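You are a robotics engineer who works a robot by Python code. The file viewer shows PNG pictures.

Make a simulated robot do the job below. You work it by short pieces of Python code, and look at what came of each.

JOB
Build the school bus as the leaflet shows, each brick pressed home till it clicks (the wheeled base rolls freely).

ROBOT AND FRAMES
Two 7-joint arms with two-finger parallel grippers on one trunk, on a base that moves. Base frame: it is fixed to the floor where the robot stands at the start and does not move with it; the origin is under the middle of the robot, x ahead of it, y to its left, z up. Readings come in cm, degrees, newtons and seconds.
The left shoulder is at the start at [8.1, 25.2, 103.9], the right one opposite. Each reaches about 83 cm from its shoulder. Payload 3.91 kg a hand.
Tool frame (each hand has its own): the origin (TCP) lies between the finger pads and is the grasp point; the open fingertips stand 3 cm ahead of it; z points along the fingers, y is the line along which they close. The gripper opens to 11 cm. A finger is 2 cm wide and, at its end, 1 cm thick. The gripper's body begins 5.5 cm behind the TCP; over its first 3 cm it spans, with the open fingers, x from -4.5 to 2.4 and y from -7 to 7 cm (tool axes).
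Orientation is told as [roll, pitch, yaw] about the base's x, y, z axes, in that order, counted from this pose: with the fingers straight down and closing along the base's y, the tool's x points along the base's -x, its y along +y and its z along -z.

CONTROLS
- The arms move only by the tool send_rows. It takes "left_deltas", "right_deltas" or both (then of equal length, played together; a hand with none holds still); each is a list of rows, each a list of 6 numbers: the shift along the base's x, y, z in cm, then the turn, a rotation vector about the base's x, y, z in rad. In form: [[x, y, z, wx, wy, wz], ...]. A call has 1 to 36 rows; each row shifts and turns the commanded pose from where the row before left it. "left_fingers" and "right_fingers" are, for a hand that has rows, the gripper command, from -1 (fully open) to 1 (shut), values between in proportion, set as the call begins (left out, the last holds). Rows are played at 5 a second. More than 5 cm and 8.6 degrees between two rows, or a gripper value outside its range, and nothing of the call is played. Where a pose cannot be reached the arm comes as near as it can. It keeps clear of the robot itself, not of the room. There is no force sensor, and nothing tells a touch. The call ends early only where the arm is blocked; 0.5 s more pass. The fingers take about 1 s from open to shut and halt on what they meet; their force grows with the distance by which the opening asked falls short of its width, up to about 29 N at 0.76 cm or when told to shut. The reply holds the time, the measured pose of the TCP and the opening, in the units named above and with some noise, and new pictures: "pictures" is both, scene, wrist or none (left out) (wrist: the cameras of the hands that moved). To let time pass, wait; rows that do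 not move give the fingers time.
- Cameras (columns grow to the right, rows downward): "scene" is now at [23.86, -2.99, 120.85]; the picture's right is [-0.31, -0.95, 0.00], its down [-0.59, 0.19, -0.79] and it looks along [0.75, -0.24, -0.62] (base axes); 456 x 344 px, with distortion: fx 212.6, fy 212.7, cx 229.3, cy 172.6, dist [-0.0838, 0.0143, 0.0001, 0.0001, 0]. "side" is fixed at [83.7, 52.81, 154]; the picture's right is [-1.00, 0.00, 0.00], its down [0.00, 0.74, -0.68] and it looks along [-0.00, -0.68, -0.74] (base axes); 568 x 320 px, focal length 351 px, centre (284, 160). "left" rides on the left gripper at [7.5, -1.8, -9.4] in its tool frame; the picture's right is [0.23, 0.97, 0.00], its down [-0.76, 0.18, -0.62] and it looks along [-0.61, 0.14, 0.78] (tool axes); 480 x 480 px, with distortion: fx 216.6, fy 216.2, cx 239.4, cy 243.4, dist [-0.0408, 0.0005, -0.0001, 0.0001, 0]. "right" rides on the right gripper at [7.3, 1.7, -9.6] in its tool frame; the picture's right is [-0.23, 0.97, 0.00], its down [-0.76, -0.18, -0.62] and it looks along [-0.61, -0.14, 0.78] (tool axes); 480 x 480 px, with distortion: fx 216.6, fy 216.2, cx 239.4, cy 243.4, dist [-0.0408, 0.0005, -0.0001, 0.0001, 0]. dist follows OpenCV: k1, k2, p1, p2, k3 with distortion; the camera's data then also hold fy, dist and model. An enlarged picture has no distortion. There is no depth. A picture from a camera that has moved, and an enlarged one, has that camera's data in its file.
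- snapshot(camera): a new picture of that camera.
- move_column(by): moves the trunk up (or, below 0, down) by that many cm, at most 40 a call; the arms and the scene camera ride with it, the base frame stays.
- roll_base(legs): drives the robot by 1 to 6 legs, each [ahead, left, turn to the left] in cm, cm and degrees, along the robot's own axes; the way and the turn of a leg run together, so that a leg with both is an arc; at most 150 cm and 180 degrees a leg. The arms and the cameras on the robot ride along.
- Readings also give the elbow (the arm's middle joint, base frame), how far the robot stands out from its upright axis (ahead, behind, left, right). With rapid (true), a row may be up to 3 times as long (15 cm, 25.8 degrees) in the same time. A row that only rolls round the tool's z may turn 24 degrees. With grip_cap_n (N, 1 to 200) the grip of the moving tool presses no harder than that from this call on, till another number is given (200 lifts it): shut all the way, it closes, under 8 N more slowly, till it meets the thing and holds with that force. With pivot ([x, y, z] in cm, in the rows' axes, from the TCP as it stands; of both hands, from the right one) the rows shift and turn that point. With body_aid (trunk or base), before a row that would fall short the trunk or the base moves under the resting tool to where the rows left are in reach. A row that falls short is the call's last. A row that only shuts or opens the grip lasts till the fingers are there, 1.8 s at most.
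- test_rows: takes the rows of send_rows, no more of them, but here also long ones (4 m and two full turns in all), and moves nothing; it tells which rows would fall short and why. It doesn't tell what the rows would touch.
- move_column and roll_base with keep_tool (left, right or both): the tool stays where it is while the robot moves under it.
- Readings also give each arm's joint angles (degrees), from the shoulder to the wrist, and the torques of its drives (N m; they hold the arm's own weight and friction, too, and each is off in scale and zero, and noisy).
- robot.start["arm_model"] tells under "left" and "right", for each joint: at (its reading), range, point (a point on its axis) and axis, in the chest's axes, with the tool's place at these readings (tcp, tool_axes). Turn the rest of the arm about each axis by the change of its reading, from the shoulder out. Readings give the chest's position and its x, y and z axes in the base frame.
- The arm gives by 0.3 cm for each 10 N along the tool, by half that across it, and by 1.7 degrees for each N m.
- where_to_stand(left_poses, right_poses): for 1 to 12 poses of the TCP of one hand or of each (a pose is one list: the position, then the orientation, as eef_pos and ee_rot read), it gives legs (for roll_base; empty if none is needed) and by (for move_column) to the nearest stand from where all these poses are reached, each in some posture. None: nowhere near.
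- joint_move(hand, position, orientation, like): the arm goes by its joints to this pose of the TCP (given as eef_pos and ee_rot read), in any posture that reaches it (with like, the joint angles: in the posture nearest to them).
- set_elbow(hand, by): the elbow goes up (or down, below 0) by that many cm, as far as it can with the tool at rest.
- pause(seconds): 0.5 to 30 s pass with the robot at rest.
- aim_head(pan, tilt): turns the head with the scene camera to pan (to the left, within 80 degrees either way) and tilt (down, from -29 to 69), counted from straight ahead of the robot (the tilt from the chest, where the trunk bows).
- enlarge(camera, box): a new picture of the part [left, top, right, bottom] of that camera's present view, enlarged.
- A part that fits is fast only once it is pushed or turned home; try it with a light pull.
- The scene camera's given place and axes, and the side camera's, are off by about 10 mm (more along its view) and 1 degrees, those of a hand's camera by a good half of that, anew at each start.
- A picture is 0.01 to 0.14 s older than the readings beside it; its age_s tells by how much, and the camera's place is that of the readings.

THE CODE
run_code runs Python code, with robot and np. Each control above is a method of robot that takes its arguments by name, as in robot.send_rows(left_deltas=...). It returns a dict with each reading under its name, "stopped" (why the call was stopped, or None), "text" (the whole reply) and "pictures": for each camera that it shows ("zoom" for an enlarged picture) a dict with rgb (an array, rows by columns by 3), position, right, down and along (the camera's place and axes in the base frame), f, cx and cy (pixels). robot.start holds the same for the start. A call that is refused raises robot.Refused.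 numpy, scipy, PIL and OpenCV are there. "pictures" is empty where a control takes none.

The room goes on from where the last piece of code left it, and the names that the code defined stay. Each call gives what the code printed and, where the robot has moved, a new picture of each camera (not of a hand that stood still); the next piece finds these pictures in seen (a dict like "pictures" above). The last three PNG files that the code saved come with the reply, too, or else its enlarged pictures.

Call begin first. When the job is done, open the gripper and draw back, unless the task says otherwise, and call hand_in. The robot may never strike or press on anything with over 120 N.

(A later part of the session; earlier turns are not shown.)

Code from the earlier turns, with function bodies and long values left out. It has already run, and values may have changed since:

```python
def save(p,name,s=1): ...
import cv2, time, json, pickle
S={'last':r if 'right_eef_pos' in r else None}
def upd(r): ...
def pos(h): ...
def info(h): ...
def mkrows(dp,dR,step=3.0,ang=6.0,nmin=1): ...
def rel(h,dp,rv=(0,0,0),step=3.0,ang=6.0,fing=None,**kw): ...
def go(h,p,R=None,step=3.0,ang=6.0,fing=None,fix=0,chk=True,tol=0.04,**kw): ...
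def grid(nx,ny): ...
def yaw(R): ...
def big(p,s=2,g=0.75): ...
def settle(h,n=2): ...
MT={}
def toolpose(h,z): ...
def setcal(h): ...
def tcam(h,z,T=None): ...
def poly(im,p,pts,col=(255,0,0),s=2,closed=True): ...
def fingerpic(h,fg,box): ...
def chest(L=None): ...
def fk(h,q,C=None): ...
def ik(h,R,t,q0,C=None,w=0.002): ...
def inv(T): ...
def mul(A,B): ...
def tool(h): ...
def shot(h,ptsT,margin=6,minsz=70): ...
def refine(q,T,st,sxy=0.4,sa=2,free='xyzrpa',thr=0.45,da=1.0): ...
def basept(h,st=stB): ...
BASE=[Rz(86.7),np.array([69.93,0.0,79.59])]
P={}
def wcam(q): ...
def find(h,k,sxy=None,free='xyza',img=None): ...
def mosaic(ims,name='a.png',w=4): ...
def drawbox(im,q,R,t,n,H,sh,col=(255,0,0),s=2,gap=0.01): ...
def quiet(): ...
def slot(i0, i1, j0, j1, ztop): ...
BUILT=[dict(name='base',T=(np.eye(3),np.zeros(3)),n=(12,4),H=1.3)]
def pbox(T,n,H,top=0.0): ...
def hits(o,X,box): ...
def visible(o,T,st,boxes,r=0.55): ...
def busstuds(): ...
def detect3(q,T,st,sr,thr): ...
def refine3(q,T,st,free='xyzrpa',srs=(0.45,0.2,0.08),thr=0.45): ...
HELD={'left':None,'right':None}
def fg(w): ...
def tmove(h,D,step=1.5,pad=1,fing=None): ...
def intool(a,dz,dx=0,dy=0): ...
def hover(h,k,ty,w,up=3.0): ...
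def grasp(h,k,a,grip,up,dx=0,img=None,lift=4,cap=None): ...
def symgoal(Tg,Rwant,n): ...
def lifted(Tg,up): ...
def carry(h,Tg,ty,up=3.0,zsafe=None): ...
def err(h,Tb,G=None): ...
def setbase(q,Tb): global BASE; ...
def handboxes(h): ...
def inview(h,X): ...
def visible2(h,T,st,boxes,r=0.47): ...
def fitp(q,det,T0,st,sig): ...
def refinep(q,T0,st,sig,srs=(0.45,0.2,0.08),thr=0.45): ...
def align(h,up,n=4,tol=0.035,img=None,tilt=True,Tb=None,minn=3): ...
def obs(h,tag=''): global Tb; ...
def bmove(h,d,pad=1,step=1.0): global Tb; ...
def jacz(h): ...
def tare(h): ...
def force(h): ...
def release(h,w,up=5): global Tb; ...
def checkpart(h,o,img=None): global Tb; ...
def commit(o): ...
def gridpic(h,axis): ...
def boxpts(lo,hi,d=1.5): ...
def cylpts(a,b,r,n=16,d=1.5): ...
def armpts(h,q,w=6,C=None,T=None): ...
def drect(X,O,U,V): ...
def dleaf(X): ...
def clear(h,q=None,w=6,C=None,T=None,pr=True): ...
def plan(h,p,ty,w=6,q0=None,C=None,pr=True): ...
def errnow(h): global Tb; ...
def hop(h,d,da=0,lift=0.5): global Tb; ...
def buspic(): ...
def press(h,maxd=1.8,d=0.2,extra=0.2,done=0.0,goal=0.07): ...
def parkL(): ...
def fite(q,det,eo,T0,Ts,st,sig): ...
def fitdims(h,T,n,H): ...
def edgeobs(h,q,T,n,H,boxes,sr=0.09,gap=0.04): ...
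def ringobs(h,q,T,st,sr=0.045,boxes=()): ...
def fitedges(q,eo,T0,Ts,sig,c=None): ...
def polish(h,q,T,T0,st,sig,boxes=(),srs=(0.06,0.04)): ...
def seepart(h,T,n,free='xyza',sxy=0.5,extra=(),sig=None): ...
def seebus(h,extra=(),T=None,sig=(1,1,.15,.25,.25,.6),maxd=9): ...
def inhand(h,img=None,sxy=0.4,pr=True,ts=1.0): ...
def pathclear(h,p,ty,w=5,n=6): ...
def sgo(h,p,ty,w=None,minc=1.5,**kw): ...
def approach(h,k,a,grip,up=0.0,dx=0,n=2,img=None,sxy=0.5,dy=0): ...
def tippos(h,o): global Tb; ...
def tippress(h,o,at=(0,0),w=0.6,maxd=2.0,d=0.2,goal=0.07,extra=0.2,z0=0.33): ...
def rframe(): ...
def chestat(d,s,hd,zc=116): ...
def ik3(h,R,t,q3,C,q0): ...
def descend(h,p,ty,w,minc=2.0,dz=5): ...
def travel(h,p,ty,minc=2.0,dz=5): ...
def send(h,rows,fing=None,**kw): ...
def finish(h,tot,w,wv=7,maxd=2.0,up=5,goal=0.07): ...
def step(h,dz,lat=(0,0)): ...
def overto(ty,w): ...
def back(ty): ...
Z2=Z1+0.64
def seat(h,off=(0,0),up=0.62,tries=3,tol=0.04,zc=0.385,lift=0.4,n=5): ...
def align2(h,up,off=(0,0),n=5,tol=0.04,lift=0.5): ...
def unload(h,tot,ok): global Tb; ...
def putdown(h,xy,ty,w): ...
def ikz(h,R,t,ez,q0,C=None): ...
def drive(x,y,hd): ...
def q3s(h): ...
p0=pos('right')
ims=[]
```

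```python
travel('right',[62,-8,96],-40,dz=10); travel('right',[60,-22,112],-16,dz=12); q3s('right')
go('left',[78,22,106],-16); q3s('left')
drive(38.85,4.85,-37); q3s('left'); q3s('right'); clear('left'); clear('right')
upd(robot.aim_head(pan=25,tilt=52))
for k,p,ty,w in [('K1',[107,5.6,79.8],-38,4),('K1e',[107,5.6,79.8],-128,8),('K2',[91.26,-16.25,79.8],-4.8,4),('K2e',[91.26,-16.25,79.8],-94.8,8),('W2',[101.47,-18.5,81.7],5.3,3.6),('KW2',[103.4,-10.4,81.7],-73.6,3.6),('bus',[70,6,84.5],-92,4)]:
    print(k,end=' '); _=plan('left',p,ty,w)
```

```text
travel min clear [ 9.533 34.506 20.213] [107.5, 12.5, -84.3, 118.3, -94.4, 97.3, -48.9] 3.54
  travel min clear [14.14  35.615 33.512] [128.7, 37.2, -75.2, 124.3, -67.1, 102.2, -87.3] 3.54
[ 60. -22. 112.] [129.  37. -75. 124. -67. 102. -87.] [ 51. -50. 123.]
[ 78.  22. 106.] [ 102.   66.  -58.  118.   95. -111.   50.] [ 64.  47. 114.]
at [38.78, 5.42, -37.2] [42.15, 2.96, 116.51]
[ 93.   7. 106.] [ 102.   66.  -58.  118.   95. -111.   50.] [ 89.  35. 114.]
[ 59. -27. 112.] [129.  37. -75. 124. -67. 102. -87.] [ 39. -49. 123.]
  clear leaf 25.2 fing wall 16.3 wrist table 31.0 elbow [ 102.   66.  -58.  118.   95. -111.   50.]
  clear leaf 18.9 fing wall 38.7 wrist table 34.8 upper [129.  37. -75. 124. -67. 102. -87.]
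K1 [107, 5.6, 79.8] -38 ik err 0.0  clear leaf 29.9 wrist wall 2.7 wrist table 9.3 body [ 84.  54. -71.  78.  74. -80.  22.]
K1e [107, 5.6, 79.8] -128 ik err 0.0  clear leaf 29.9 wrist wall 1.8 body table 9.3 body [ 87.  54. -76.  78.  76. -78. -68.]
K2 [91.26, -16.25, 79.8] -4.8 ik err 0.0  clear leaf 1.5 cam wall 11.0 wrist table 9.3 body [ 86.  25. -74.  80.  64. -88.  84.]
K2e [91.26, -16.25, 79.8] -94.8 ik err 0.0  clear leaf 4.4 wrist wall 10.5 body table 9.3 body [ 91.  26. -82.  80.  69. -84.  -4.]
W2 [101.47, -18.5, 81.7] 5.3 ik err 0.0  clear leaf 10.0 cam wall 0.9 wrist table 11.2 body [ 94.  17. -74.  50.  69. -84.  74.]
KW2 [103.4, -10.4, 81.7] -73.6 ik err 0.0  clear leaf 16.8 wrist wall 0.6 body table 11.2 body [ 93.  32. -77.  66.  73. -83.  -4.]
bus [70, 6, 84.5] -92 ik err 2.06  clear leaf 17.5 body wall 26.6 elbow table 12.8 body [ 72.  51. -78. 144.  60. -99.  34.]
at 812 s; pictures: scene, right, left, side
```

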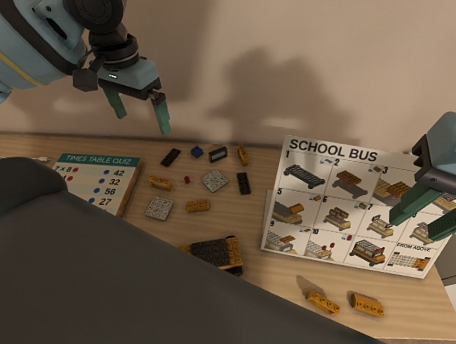

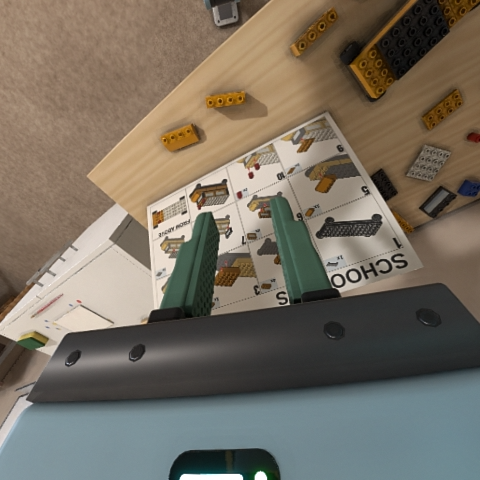

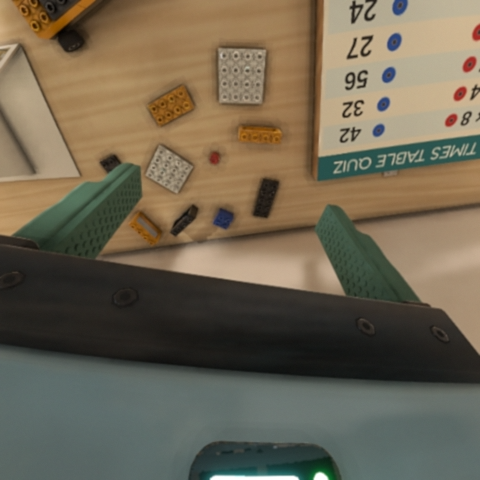

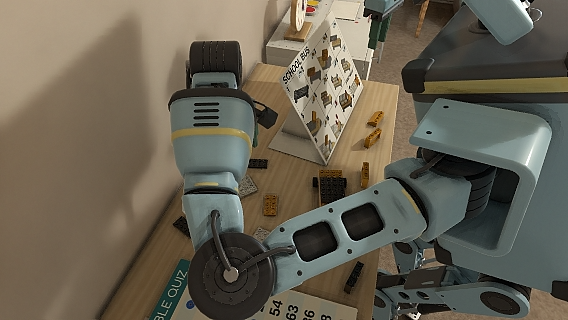

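```python
STD=(38.85,4.85,-37); STE=(33.1,6.6,-37)
drive(*STE)
for k,p,ty,w in [('K1',[106.3,6.1,79.8],-38,4),('bus',[70,6,84.5],-92,4)]:
    print(k,end=' '); _=plan('left',p,ty,w)
travel('left',[100,7,94],-38,dz=10); send('left',[[0]*6]*3,fg(7)); ims=[]
for k in ('K1','W1','blue','KW2','R1'):
    R,t,det,q=find('left',k,free='xya',sxy=1.0,img=ims)
    if len(det)>=len(grid(*P[k]['n']))*0.7: P[k]['t'][:2]=t[:2]; P[k]['yaw']=yaw(R)
send('left',[[0]*6]*3,fg(3.9))
travel('left',P['K1']['t']+[-0.65,0.5,5],-38); settle('left')
T=approach('left','K1',0,-0.08,up=2.0,n=1,dx=-0.8); clear('left',w=3.9)
T=grasp('left','K1',0,-0.08,2.0,dx=-0.8,img=ims,lift=1.5,cap=14); mosaic([cv2.resize(i,(300,300)) for i in ims],w=6)
```

```text
at [33.33, 6.28, -37.2] [36.55, 4.02, 116.41]
K1 [106.3, 6.1, 79.8] -38 ik err 0.0  clear leaf 29.9 wrist wall 3.8 wrist table 9.3 body [ 88.  47. -72.  61.  75. -80.  12.]
bus [70, 6, 84.5] -92 ik err 0.0  clear leaf 19.3 body wall 32.3 elbow table 14.0 body [ 79.  58. -81. 142.  62. -91.  27.]
  travel min clear [23.229  9.871 23.41 ] [96.2, 60.1, -67.9, 90.1, 80.7, -95.7, 27.0] 11.0
K1 10 / 10 [107.225   5.667  77.06 ] -38.1 e 0.011
W1 4 / 4 [95.629  9.268 80.26 ] 60.1 e 0.01
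blue 4 / 4 [107.075  -3.559  78.34 ] -55.6 e 0.005
KW2 0 / 4 [104.062  -9.592  80.26 ] -77.6 e 9
R1 1 / 1 [95.832  1.057 78.34 ] 0.0 e 0
  travel min clear [27.653  3.577 11.617] [89.4, 48.2, -71.1, 62.8, 75.1, -81.7, 12.2] 3.9
  K1 10 off [-0.116 -0.099  0.521] [0.203 0.339 0.112] 0.008
  K1 10 off [-0.024 -0.001  0.016] [-0.018  0.026  0.219] 0.007
  clear leaf 30.2 wrist wall 3.4 wrist table 11.1 body [ 89.  48. -71.  62.  76. -81.  11.]
  K1 10 off [ 0.005 -0.009  0.354] [-0.5    0.12   0.112] 0.008
  K1 10 off [ 0.093 -0.028 -0.031] [0.009 0.007 0.089] 0.008
  K1 10 off [-0.044  0.076 -0.024] [0.006 0.011 0.092] 0.007
  width 3.08
  held 10 [-0.837 -0.042  2.61 ] ang [-0.1    0.214  0.089] 0.008 w 3.08
at 827 s; pictures: scene, right, left, side, a.png
```

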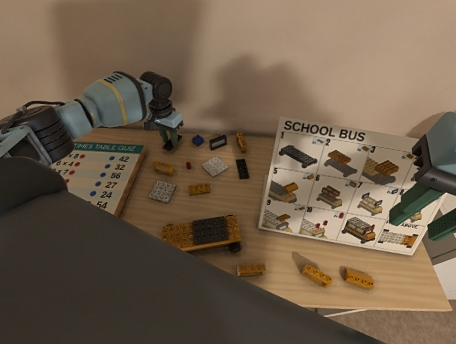

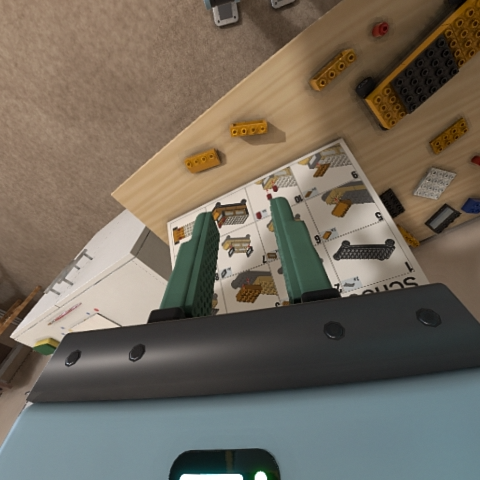

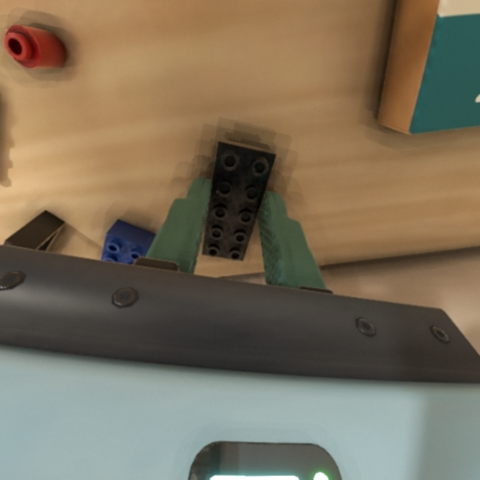

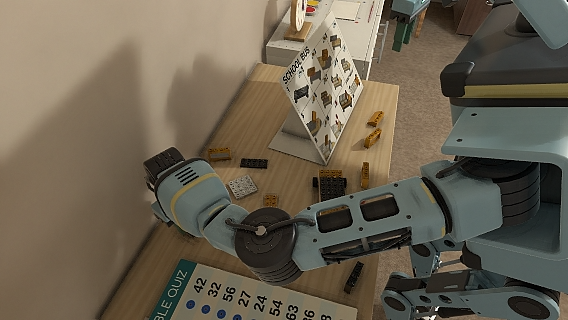

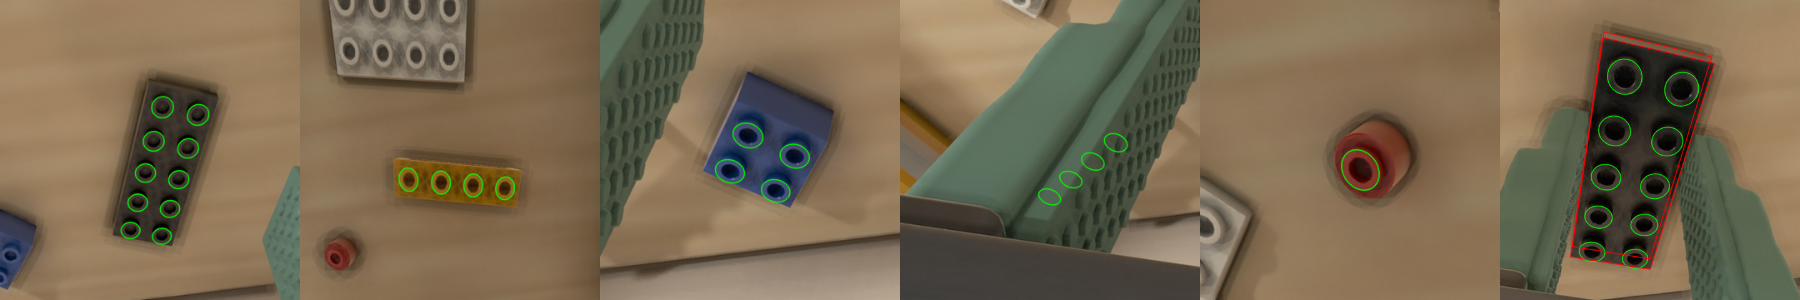

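```python
send('left',mkrows([0,0,-1.5],np.zeros(3),0.5)+[[0]*6]); send('left',[[0]*6]*3,fg(3.9)); T=HELD['left']['T']; HELD['left']=None
send('left',[[0,0,1.0,0,0,0],[0]*6]); send('left',[[0]*6]*4,fg(0.6)); tare('left'); T=(T[0],T[1]+[0,0,1.0])
for dz in (-.3,-.15,-.15,-.15,-.15,-.15):
    send('left',[[0,0,dz,0,0,0],[0]*6]); T=(T[0],T[1]+[0,0,dz])
    T,st,det,e,q=seepart('left',T,(5,2),sxy=0.3)
    print(dz,len(det),T[1],'tip below stud top',round(3-T[1][2],3),'F',round(force('left'),1),S['last']['left_eef_pos'][2])
    if force('left')>6: break
send('left',[[0,0,1.0,0,0,0]]*2+[[0]*6]); quiet()
```

```text
-0.3 2 [-0.85  -0.09   3.396] tip below stud top -0.396 F 0.3 80.44
-0.15 2 [-0.85  -0.092  3.279] tip below stud top -0.279 F 1.0 80.22
-0.15 2 [-0.947 -0.019  3.093] tip below stud top -0.093 F 1.6 80.03
-0.15 2 [-0.951 -0.023  3.099] tip below stud top -0.099 F 4.3 80.03
-0.15 2 [-0.95  -0.024  3.1  ] tip below stud top -0.1 F 7.4 80.03
at 835 s; pictures: scene, left, side
```

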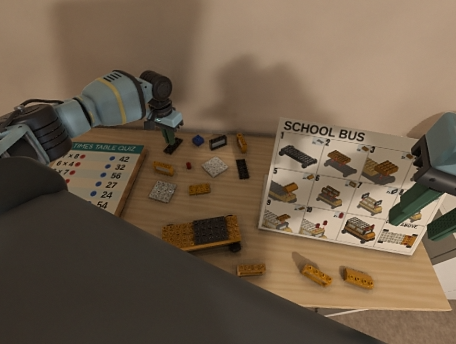

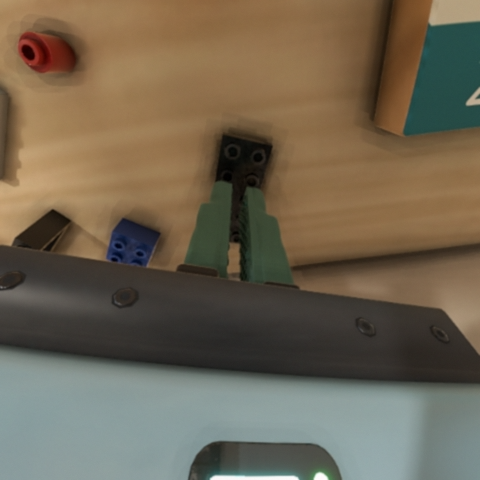

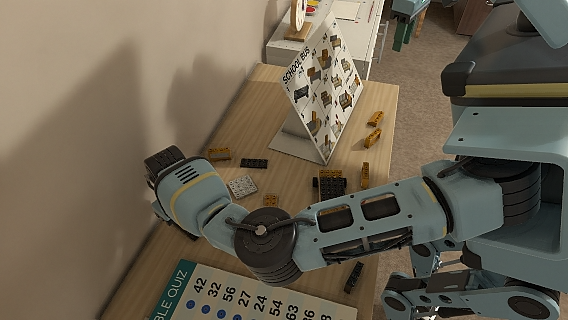

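```python
MT['left']=(MT['left'][0],np.r_[MT['left'][1][:2],-8.97]); setcal('left')
send('left',[[0]*6]*3,fg(3.2)); ims=[]
T=approach('left','K1',0,-0.08,up=2.0,n=1,dx=-0.8)
T=grasp('left','K1',0,-0.08,2.0,dx=-0.8,img=ims,lift=1.5,cap=14); mosaic(ims)
```

```text
K1 10 off [-0.083  0.051 -0.042] [ 0.103 -0.182 -0.013] 0.007
  K1 10 off [ 0.021 -0.051  0.025] [ 0.005  0.005 -0.015] 0.007
  K1 10 off [0.079 0.008 0.36 ] [ 0.005 -0.126 -0.066] 0.008
  K1 10 off [-0.009 -0.125 -0.031] [0.032 0.328 0.492] 0.008
  K1 10 off [-0.035  0.03  -0.038] [ 0.008  0.006 -0.035] 0.009
  width 2.5
  held 10 [-0.827 -0.043  2.735] ang [-0.364  0.066  0.049] 0.008 w 2.5
at 841 s; pictures: scene, left, side, a.png
```

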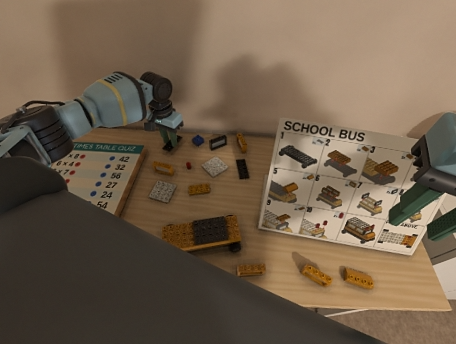

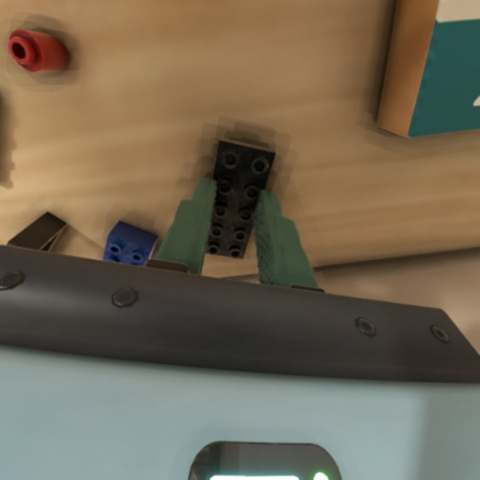

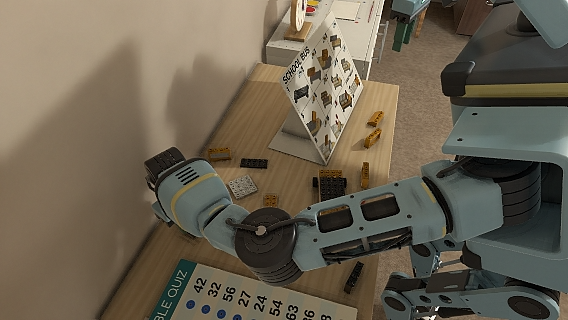

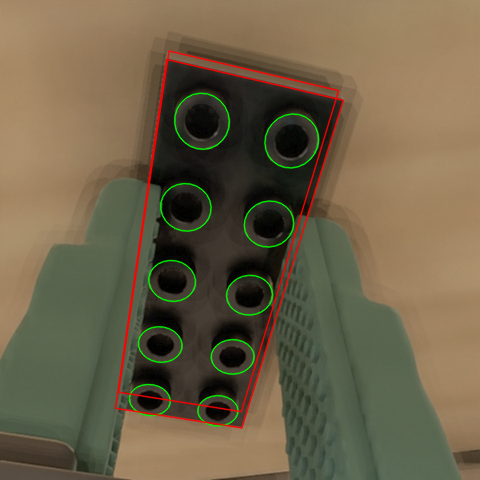

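```python
ST1=(29.5,-1.0,-16)
send('left',mkrows([-1,0,5],np.zeros(3),1.2)); travel('left',[92,4,92],-80,dz=10)
drive(*ST1); q3s('left'); upd(robot.aim_head(pan=12,tilt=55))
travel('left',[73,8,92],-92,dz=10)
carry('left',slot(0,4,2,3,Z2),-92,up=2.0); ims=[]; inhand('left',ims)
Tb=None; errnow('left'); setbase(S['q'],Tb); ims.append(buspic())
align2('left',1.3,(0.2,0),n=2,tol=.08); align2('left',0.55,(0.2,0),n=1,tol=.1); ims.append(buspic()); mosaic(ims)
```

```text
travel min clear [21.319 10.123 18.558] [92.9, 59.7, -70.1, 105.2, 80.0, -93.8, 0.7] 2.5
at [29.53, -1.41, -16.5] [33.6, -2.67, 116.6]
[86. 17. 92.] [ 93.  60. -70. 105.  80. -94.   1.] [ 68.  42. 110.]
  travel min clear [23.178 30.345 21.37 ] [92.3, 52.4, -73.6, 127.8, 78.5, -96.8, -2.8] 2.5
  held 10 [-0.829 -0.04   2.738] ang [-0.446 -0.042  0.026] 0.008 w 2.5
  align it1 n6 [ 0.218 -0.058  1.411] [ 0.786  0.244 -0.254]
  align it1 n5 [ 0.209 -0.159  0.542] [ 0.826  0.232 -0.274]
at 856 s; pictures: scene, right, left, side, a.png
```

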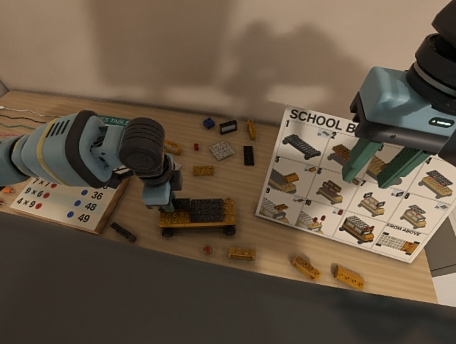

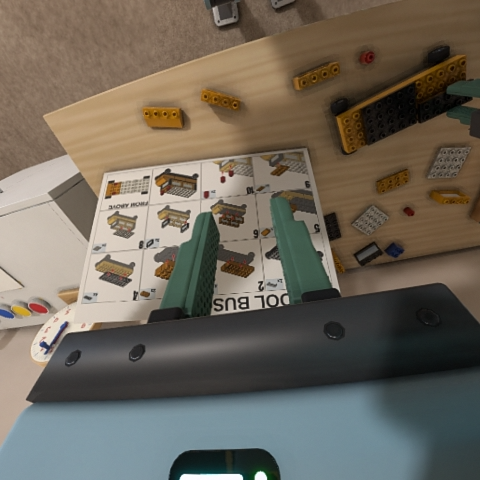

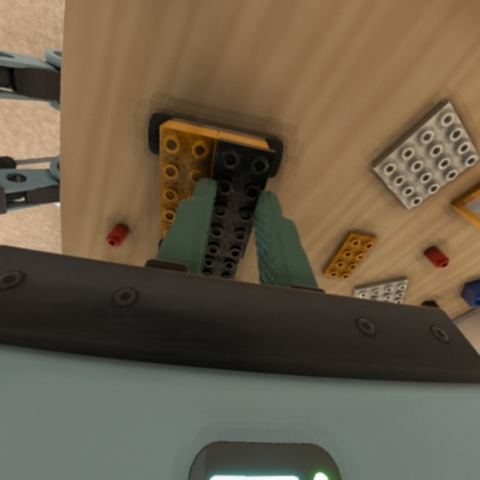

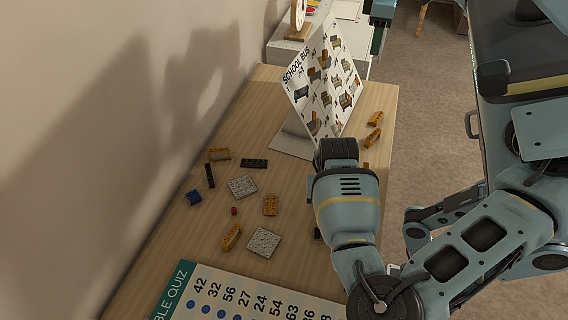

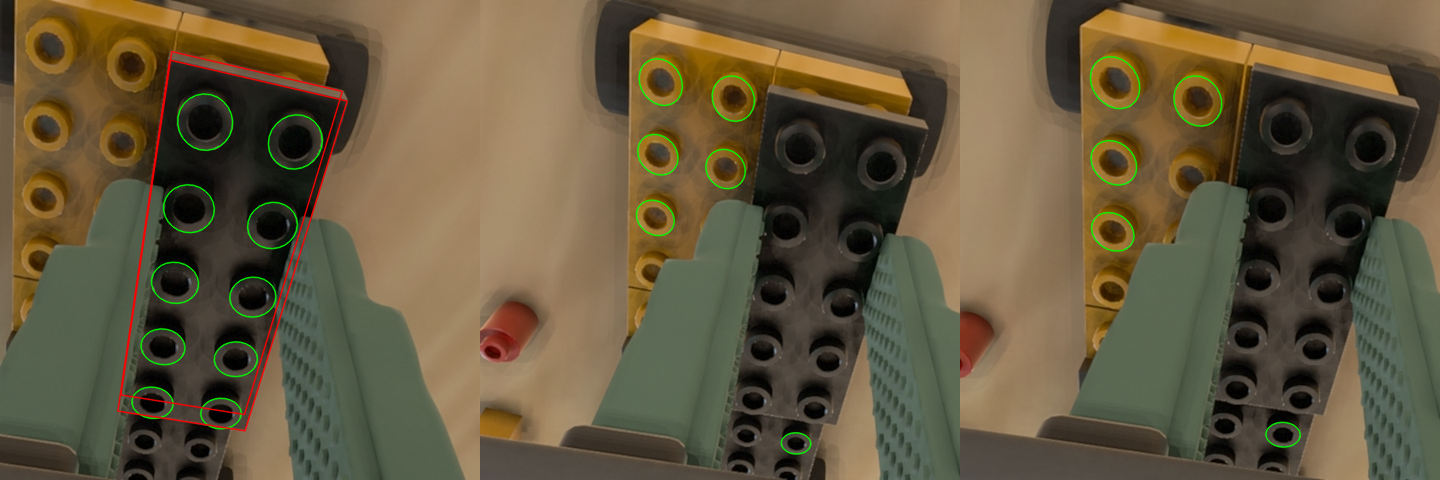

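```python
ok,tot=seat('left',(0.02,0),up=0.55); print(ok,tot)
if ok: o=finish('left',tot,3.4,wv=9,maxd=2.2)
```

```text
align it5 n6 [0.014 0.034 0.637] [0.901 0.129 0.184]
  -0.15 hz2.73 F-1 n6 [0.02 0.03 0.53] [0.8 0.1 0.2]
  -0.15 hz2.74 F2 n6 [0.01 0.04 0.39] [0.6 0.1 0.2]
  -0.15 hz2.75 F3 n5 [-0.01 -0.02  0.32] [ 0.4 -0.   0. ]
  -0.15 hz2.75 F7 n5 [-0.01 -0.01  0.3 ] [0.4 0.1 0. ]
True 0.30251999710950234
  -0.20 hz2.73 F11 n5 [-0.   -0.01  0.28] [ 0.5  0.2 -0. ]
  -0.20 hz2.74 F13 n5 [-0.01 -0.01  0.26] [ 0.4  0.4 -0.1]
  -0.20 hz2.63 F17 n5 [ 0.   -0.01  0.27] [0.3 0.5 0. ]
  -0.20 hz2.61 F19 n5 [-0.   -0.01  0.24] [0.3 0.7 0. ]
  -0.20 hz2.59 F21 n5 [ 0.01 -0.01  0.18] [ 0.3  1.2 -0.1]
  -0.20 hz2.58 F22 n5 [ 0.01 -0.01  0.06] [ 0.2  1.5 -0. ]
  -0.20 hz2.58 F25 n5 [ 0.01 -0.01  0.06] [ 0.2  1.4 -0. ]
True 1.7
  unloaded F -1
  check K1 bus 26/26 e0.010 part 10 e0.008 [ 0.014 -0.005  0.058] [-0.123  1.235  0.037] BASE [70.095  0.337 79.59 ] 87.57
committed K1 9
at 871 s; pictures: scene, left, side, a.png
```

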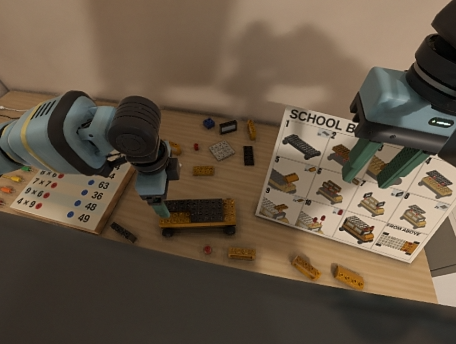

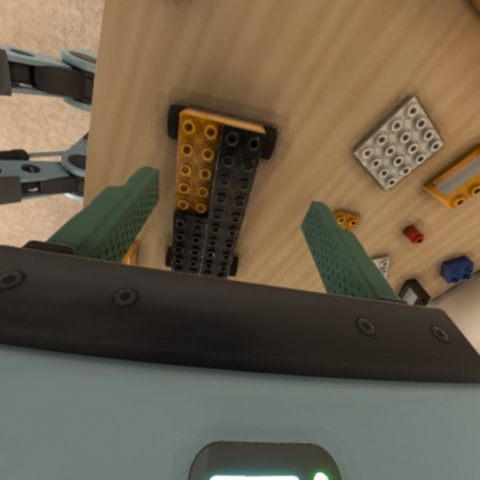

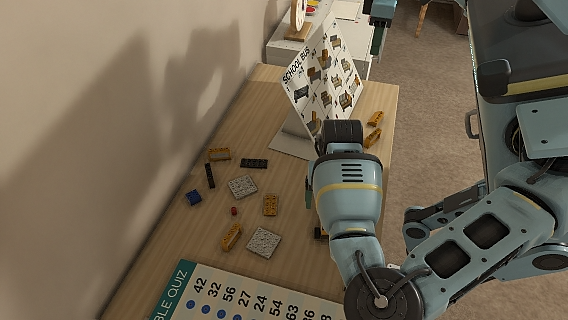

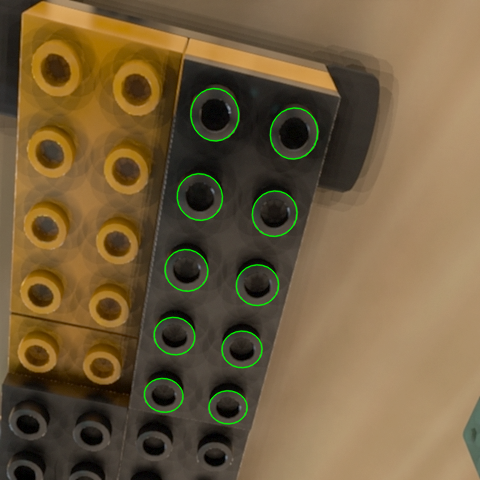

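```python
def tipforce(h,o,at,depth=1.3,w=0.6,z0=0.0,d=0.25):
    """press with the fingertips at `at` (bus axes, from the part's centre) by `depth` cm past contact"""
    global Tb
    send(h,[[0]*6]*2,fg(w))
    for it in range(3):
        p=tippos(h,o); e=p-[at[0],at[1],z0+0.4]
        if np.abs(e).max()<0.12: break
        if np.linalg.norm(e[:2])>0.3 and e[2]>0: bmove(h,[-e[0],-e[1],0]); bmove(h,[0,0,-e[2]])
        else: bmove(h,-e)
    tare(h); tot=-(p[2]-z0); log=[]
    while tot<depth-0.05:
        dd=min(d,depth-tot); bmove(h,[0,0,-dd]); tot+=dd; p=tippos(h,o); log.append(f'{force(h):.0f}N:{p[2]:.2f}')
    print('  tip',o['name'],np.round(p[:2],2),' '.join(log))
    bmove(h,[0,0,tot+0.7],step=0.5); Tb=None; Tb=mul(inv(tool(h)),BASE); tippos(h,o)
BUILT.pop()
tipforce('left',o,(-2.4,0),z0=0.1,depth=1.2)
bmove('left',[2.4,0,4]); send('left',[[0]*6]*3,fg(9)); ims=[]; dp,da=checkpart('left',o,ims); mosaic(ims)
```

```text
tip K1 [-2.44  0.13] 1N:0.25 7N:0.18 10N:0.17 15N:0.05 16N:0.00 22N:0.01 23N:0.01
  check K1 bus 30/30 e0.011 part 10 e0.008 [-0.001 -0.     0.01 ] [-0.389 -0.67   0.052] BASE [69.987  0.465 79.59 ] 87.52
at 886 s; pictures: scene, left, side, a.png
```

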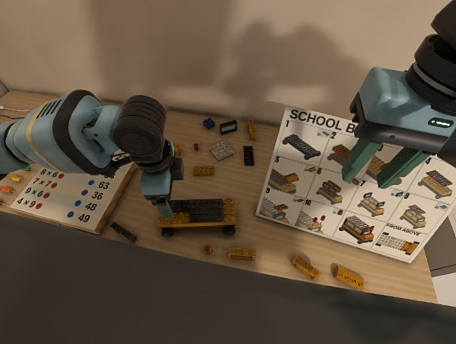

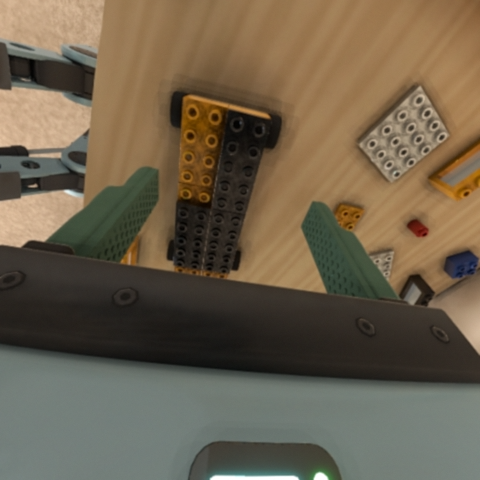

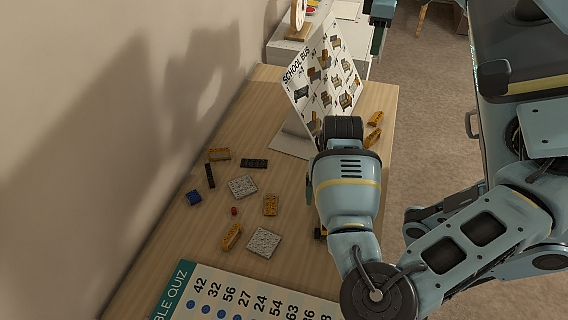

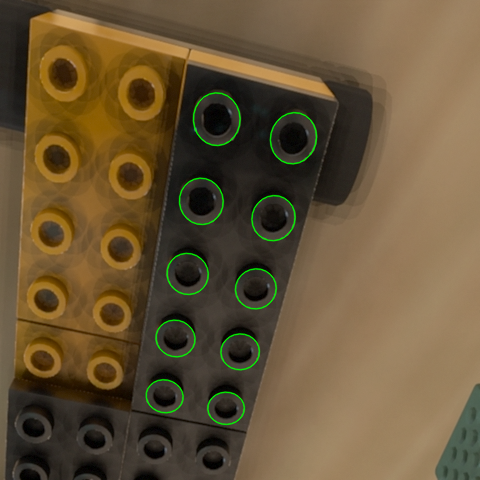

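```python
tipforce('left',o,(1.8,0),depth=1.1); commit(o)
def bo(name):
    b=[b for b in BUILT if b['name']==name][0]; return dict(name=name,G=b['T'],n=b['n'],H=b['H'])
def tippos(h,o):
    global Tb
    ex=[] if any(b['name']==o['name'] for b in BUILT) else [pbox(mul(Tb,o['G']),o['n'],o['H'],0.4)]
    Tb,st,det,e,q=seebus(h,T=Tb,extra=ex)
    if len(det)<3 or e>0.03: raise RuntimeError(f'poor bus fit {len(det)}/{len(st)} {e}')
    S['q']=q;S['st']=st;S['nd']=len(det); ti=inv(Tb); return ti[0]@[0,0,3]+ti[1]-o['G'][1]
for k,at in (('K3',2.4),('K3',-2.4),('K4',-2.4),('K4',2.4)):
    bmove('left',[0,0,0.3]); tipforce('left',bo(k),(at,0),depth=1.1)
quiet()
```

```text
tip K1 [ 1.91 -0.06] 0N:0.11 4N:0.04 8N:0.06 15N:-0.01 16N:-0.00 21N:-0.01
  tip K3 [ 2.47 -0.13] -1N:0.17 2N:0.05 10N:0.04 14N:0.00 19N:0.01 25N:0.01
  tip K3 [-2.42  0.09] 2N:0.07 4N:0.06 11N:0.05 15N:0.03 22N:0.03 25N:0.03
  tip K4 [-2.44  0.01] -0N:0.12 3N:0.04 13N:0.04 18N:0.03 20N:0.03 27N:0.03
  tip K4 [2.39 0.08] 3N:0.09 5N:0.08 14N:0.05 18N:0.03 24N:0.01 25N:0.03
at 930 s; pictures: scene, left, side
```

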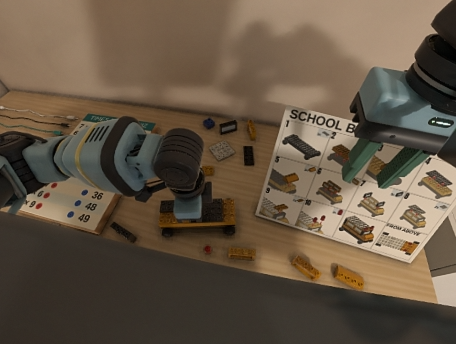

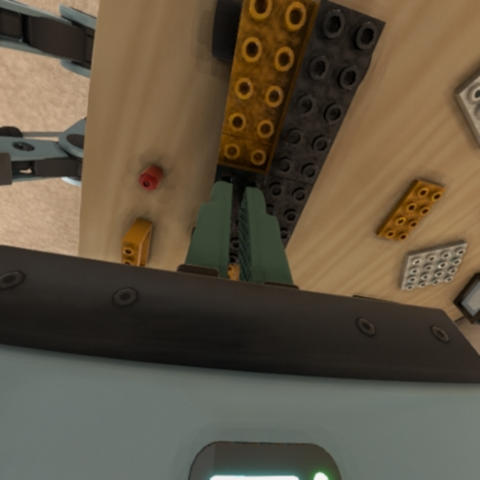

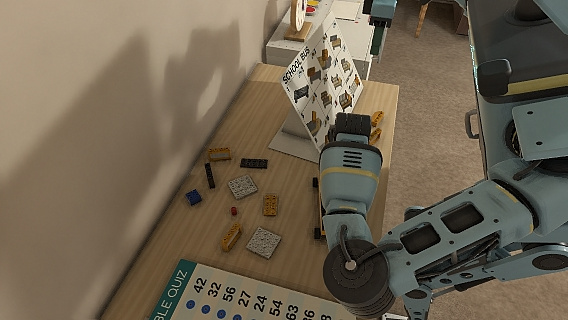

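```python
bmove('left',[0,0,6]); travel('left',[78,3,94],-94,dz=10)
STF=(35,-2.5,-16); drive(*STF)
_=plan('left',[91.26,-16.25,79.8],-94.8,8)
send('left',[[0]*6]*2,fg(7.9)); travel('left',[91.5,-12,90],-94.8,dz=10); travel('left',P['K2']['t']+[0,0,5.0],-94.8); settle('left'); ims=[]
T=approach('left','K2',90,-0.08,up=2.0,n=1); clear('left',w=8)
T=grasp('left','K2',90,-0.08,2.0,img=ims,lift=1.5,cap=14); mosaic(ims)
```

```text
travel min clear [17.762 28.595 22.375] [95.8, 41.4, -71.5, 113.4, 79.2, -100.5, -9.2] 0.7
at [35.17, -2.52, -16.2] [38.94, -3.64, 116.54]
[91.26, -16.25, 79.8] -94.8 ik err 0.0  clear leaf 3.9 wrist wall 10.5 body table 9.3 body [ 92.   5. -81.  57.  68. -83. -26.]
  travel min clear [ 7.473 11.491 19.677] [98.2, 15.2, -75.2, 75.3, 72.0, -95.5, -21.3] 7.93
  travel min clear [ 3.394 10.463 11.657] [93.5, 5.9, -79.7, 60.7, 67.6, -86.3, -24.8] 7.93
  K2 10 off [ 0.031 -0.059  0.489] [ 0.102  0.008 -0.245] 0.008
  K2 10 off [-0.091  0.035 -0.032] [ 0.006  0.009 -0.251] 0.008
  clear leaf 3.5 wrist wall 10.5 body table 11.2 body [ 93.   6. -80.  61.  67. -86. -25.]
  K2 10 off [-0.004 -0.023  0.293] [ 0.112 -0.006 -0.212] 0.008
  K2 10 off [-0.003 -0.04  -0.009] [-0.097 -0.016  0.416] 0.008
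  K2 10 off [-0.043 -0.027 -0.009] [ 0.004 -0.012 -0.291] 0.008
  width 7.27
  held 10 [-0.055 -0.037  2.694] ang [-0.455  0.197 90.167] 0.008 w 7.27
at 945 s; pictures: scene, right, left, side, a.png
```

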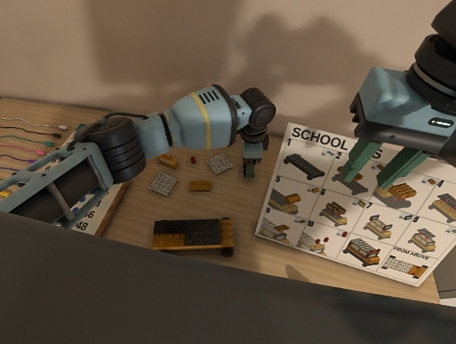

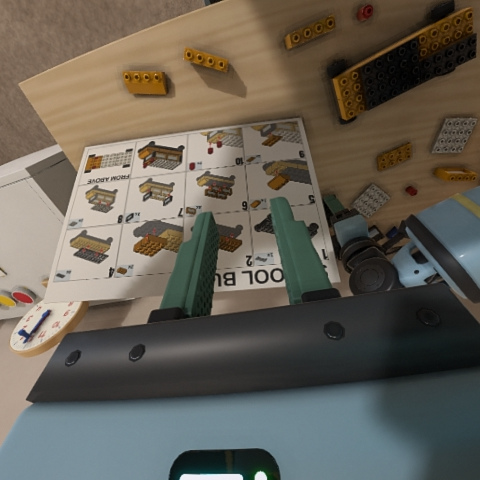

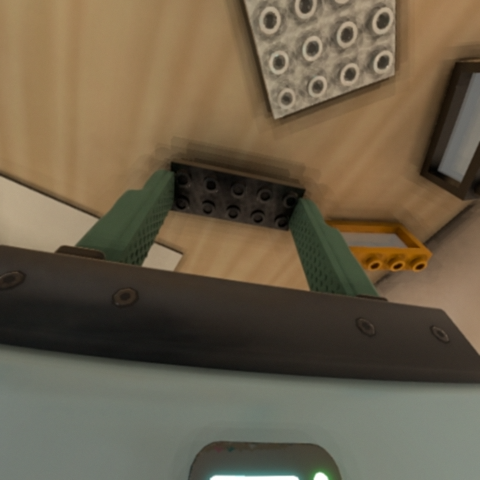

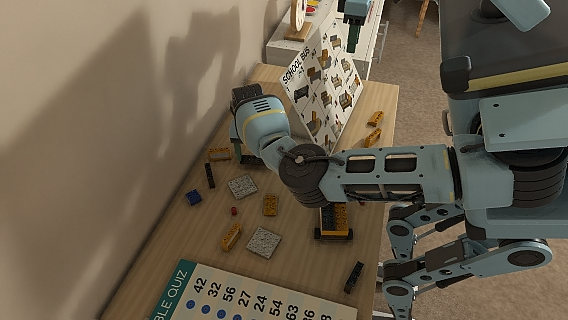

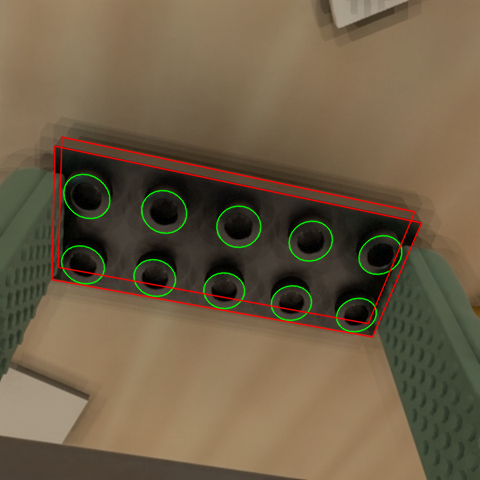

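```python
send('left',mkrows([0,2,6],np.zeros(3),1.5)); travel('left',[86,-2,91],-94,dz=10); travel('left',[72,6,90],-2,dz=10); q3s('left')
carry('left',slot(0,4,0,1,Z2),-2,up=2.0); ims=[]; inhand('left')
Tb=None; errnow('left'); setbase(S['q'],Tb)
align2('left',1.3,(0.2,0.2),n=2,tol=.08); align2('left',0.55,(0.2,0.2),n=1,tol=.12)
ok,tot=seat('left',(0.02,0.02),up=0.55); print(ok,tot); mosaic([buspic()])
```

```text
travel min clear [ 9.221 15.406 18.533] [94.2, 34.0, -73.5, 103.9, 74.2, -98.6, -11.7] 7.27
  travel min clear [14.669 23.59  19.601] [82.7, 48.5, -70.1, 137.8, 72.3, -101.6, 98.2] 7.27
[72.  6. 90.] [  83.   48.  -70.  138.   72. -102.   98.] [ 75.  36. 104.]
  held 10 [-0.052 -0.041  2.692] ang [-0.436  0.026 90.274] 0.007 w 7.27
  align it2 n19 [0.253 0.172 1.294] [-1.119 -0.084  0.182]
  align it1 n22 [0.114 0.275 0.405] [-1.225 -0.137  0.177]
  align it4 n23 [-0.01   0.028  0.543] [-1.302 -0.121  0.198]
  -0.15 hz2.69 F-1 n22 [-0.02 -0.02  0.39] [-1.1 -0.1  0.2]
  -0.15 hz2.69 F4 n22 [-0.01  0.01  0.34] [-1.2 -0.   0.2]
  -0.15 hz2.69 F8 n22 [-0.    0.01  0.33] [-1.1  0.1  0.2]
True 0.24680692862875506
at 964 s; pictures: scene, left, side, a.png
```

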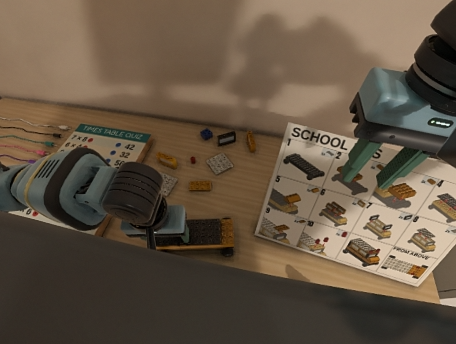

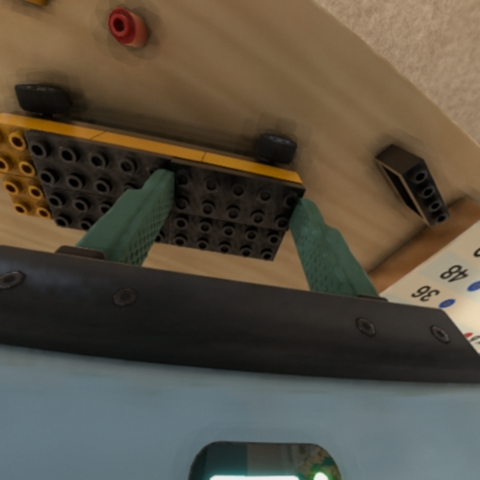

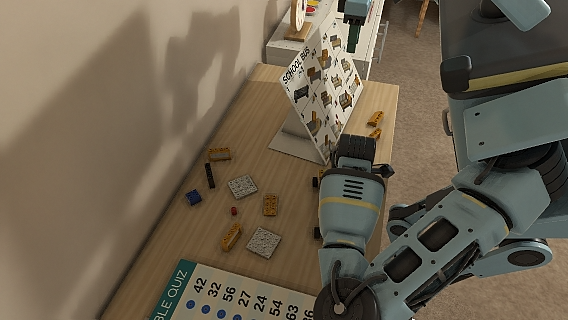

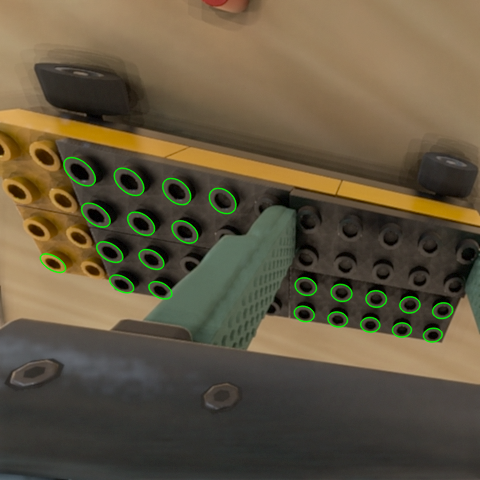

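```python
bmove('left',[0,0,0.22]); o=release('left',7.7,up=1.5); dp,da=checkpart('left',o)
if np.abs(dp[:2]).max()<0.045 and dp[2]<0.39:
    tipforce('left',o,(0,0),depth=1.7,w=5.4,z0=0.32)
    bmove('left',[0,0,4]); send('left',[[0]*6]*3,fg(10)); ims=[]; dp,da=checkpart('left',o,ims); mosaic(ims)
```

```text
check K2 bus 24/25 e0.018 part 10 e0.008 [-0.002  0.016  0.34 ] [-0.607  0.174  0.086] BASE [70.041  0.187 79.59 ] 87.43
  tip K2 [-0.02  0.  ] 0N:0.48 4N:0.38 9N:0.36 14N:0.34 19N:0.30 21N:0.06 26N:0.04 32N:0.04 36N:0.04
  check K2 bus 27/27 e0.016 part 10 e0.010 [-0.01   0.015  0.023] [-0.345  0.104 -0.003] BASE [70.13  0.22 79.59] 87.34
at 978 s; pictures: scene, left, side, a.png
```

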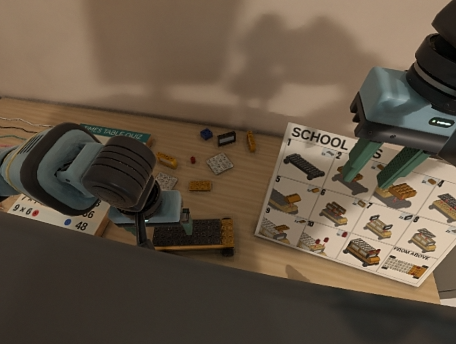

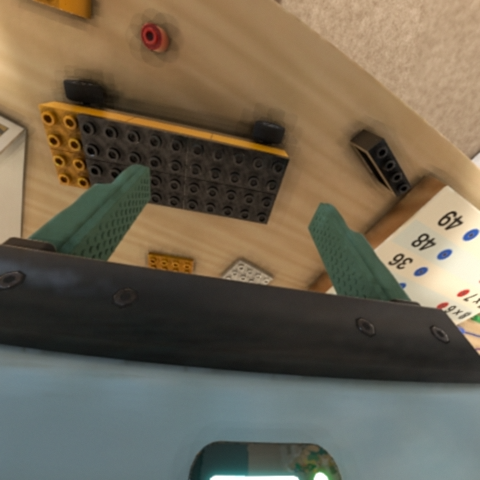

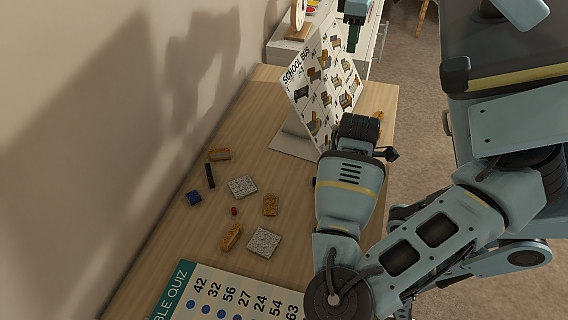

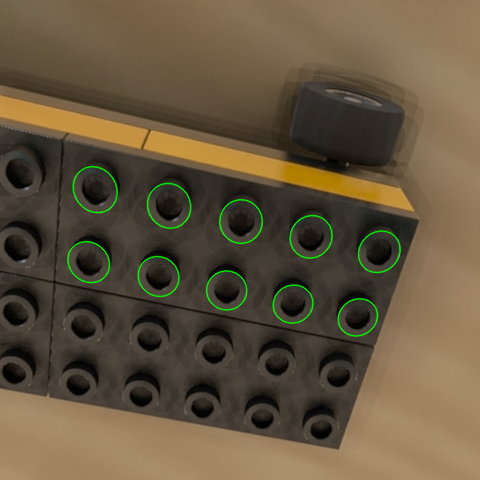

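```python
commit(o)
def sideview(h,p,ty,boxes,name='a.png'):
    travel(h,p,ty,dz=8); settle(h,2); T=mul(inv(tool(h)),BASE); ims=[]
    for (x0,x1,y,z0,z1) in boxes:
        q=shot(h,T[1]+np.array([[x,y,z] for x in (x0,x1) for z in (z0,z1)])@T[0].T); ims.append(big(q,1.5,0.6))
    save(np.hstack(ims),name)
sideview('left',[63.5,1,86.5],-2,[(-10,0,3.2,-2,2.5),(0,10,3.2,-2,2.5)])
```

```text
travel min clear [12.356 36.274 15.969] [83.7, 34.2, -86.0, 141.6, 63.0, -101.3, 118.0] 10.06
at 980 s; pictures: scene, left, side, a.png
```

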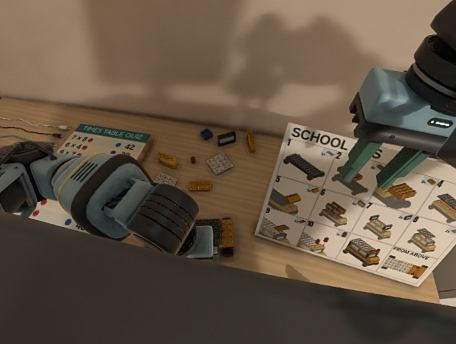

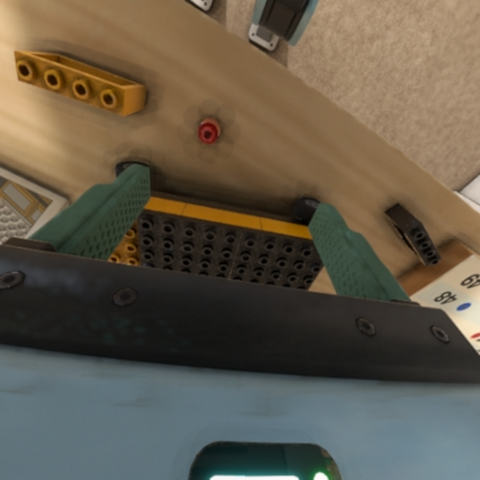

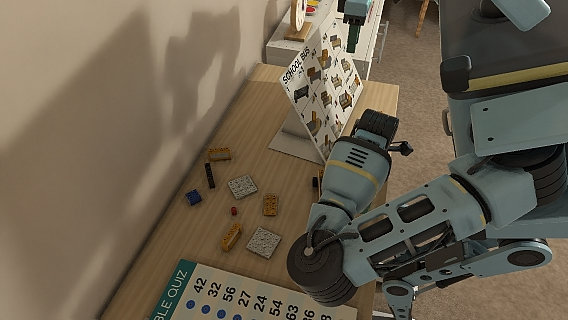

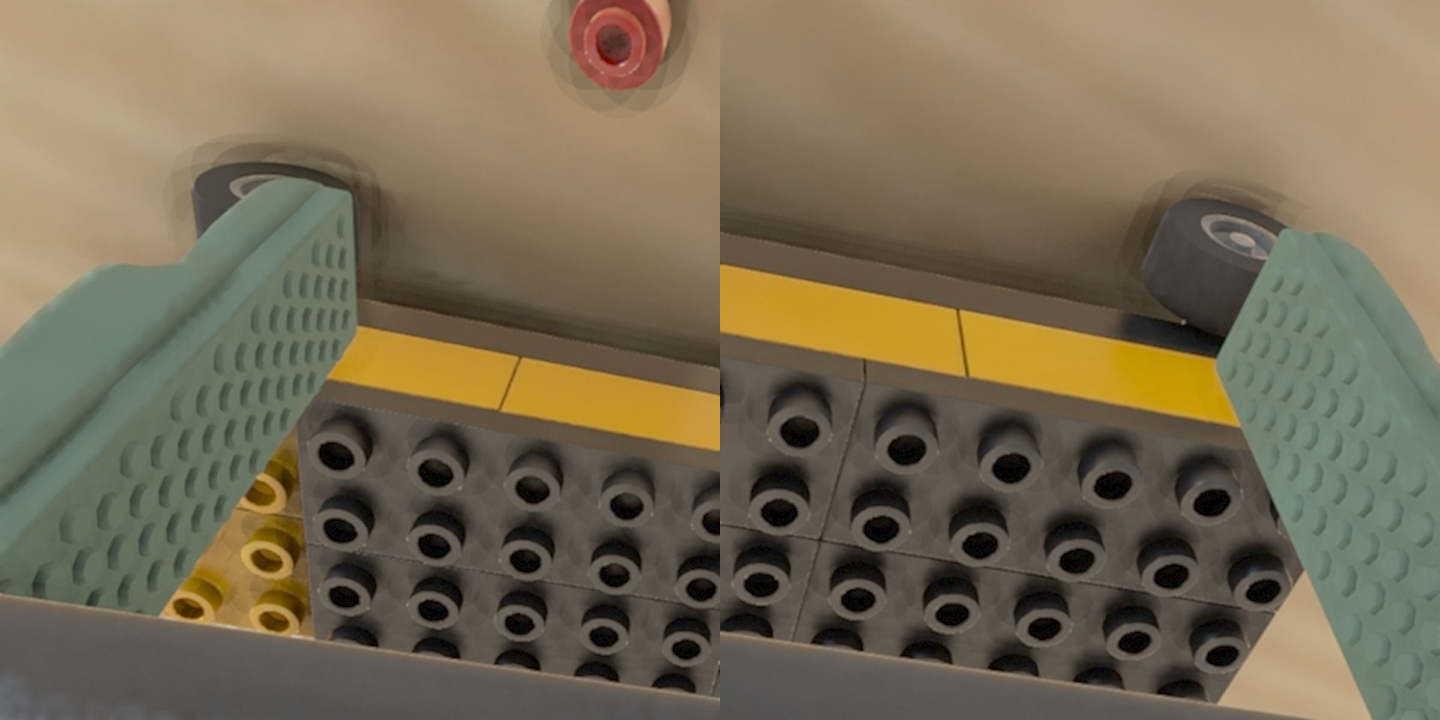

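```python
rel('left',[6,2,4]); travel('left',[80,26,100],-16,dz=12)
drive(*ST1); q3s('left'); q3s('right')
travel('right',[57,-28,96],-33.6,dz=10); send('right',[[0]*6]*2,fg(8.4))
P['slope']['t'][:2]=50.66,-34.63
_=plan('right',[51.3,-35.1,79.6],-33.6,8.4)
travel('right',[52,-34.5,88],-33.6); travel('right',P['slope']['t']+[0.67,-0.44,4.6],-33.6); settle('right'); q3s('right'); ims=[]
T=approach('right','slope',90,1.3,up=3.3,n=1,dx=0.8,img=ims); mosaic(ims)
```

```text
travel min clear [21.663 34.313 23.039] [93.7, 87.2, -62.2, 129.2, 93.7, -96.2, 42.3] 10.06
at [29.94, -0.96, -16.6] [33.31, -2.09, 116.72]
[ 74.  28. 100.] [ 94.  87. -62. 129.  94. -96.  42.] [ 56.  52. 116.]
[ 60. -24. 112.] [128.  37. -75. 124. -67. 102. -87.] [ 49. -52. 123.]
  travel min clear [12.358 39.354 25.513] [112.0, 49.5, -88.0, 137.6, -91.5, 91.5, -74.9] 3.54
[51.3, -35.1, 79.6] -33.6 ik err 0.0  clear leaf 6.1 fing wall 43.6 wrist table 9.1 body [  93.   65. -105.  136. -122.   74.  -87.]
  travel min clear [ 9.388 41.415 17.213] [99.9, 66.6, -95.9, 141.9, -108.9, 83.1, -85.7] 8.39
  travel min clear [ 7.125 43.397 12.486] [96.9, 66.7, -102.4, 138.7, -116.8, 76.9, -87.0] 8.39
[ 51. -35.  83.] [  97.   67. -102.  139. -117.   77.  -87.] [ 34. -59. 110.]
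  slope 4 off [-0.059 -0.077  0.06 ] [ 0.097 -0.096  0.067] 0.006
  slope 4 off [0.046 0.111 0.07 ] [-0.005  0.003  0.236] 0.005
at 996 s; pictures: scene, right, left, side, a.png
```

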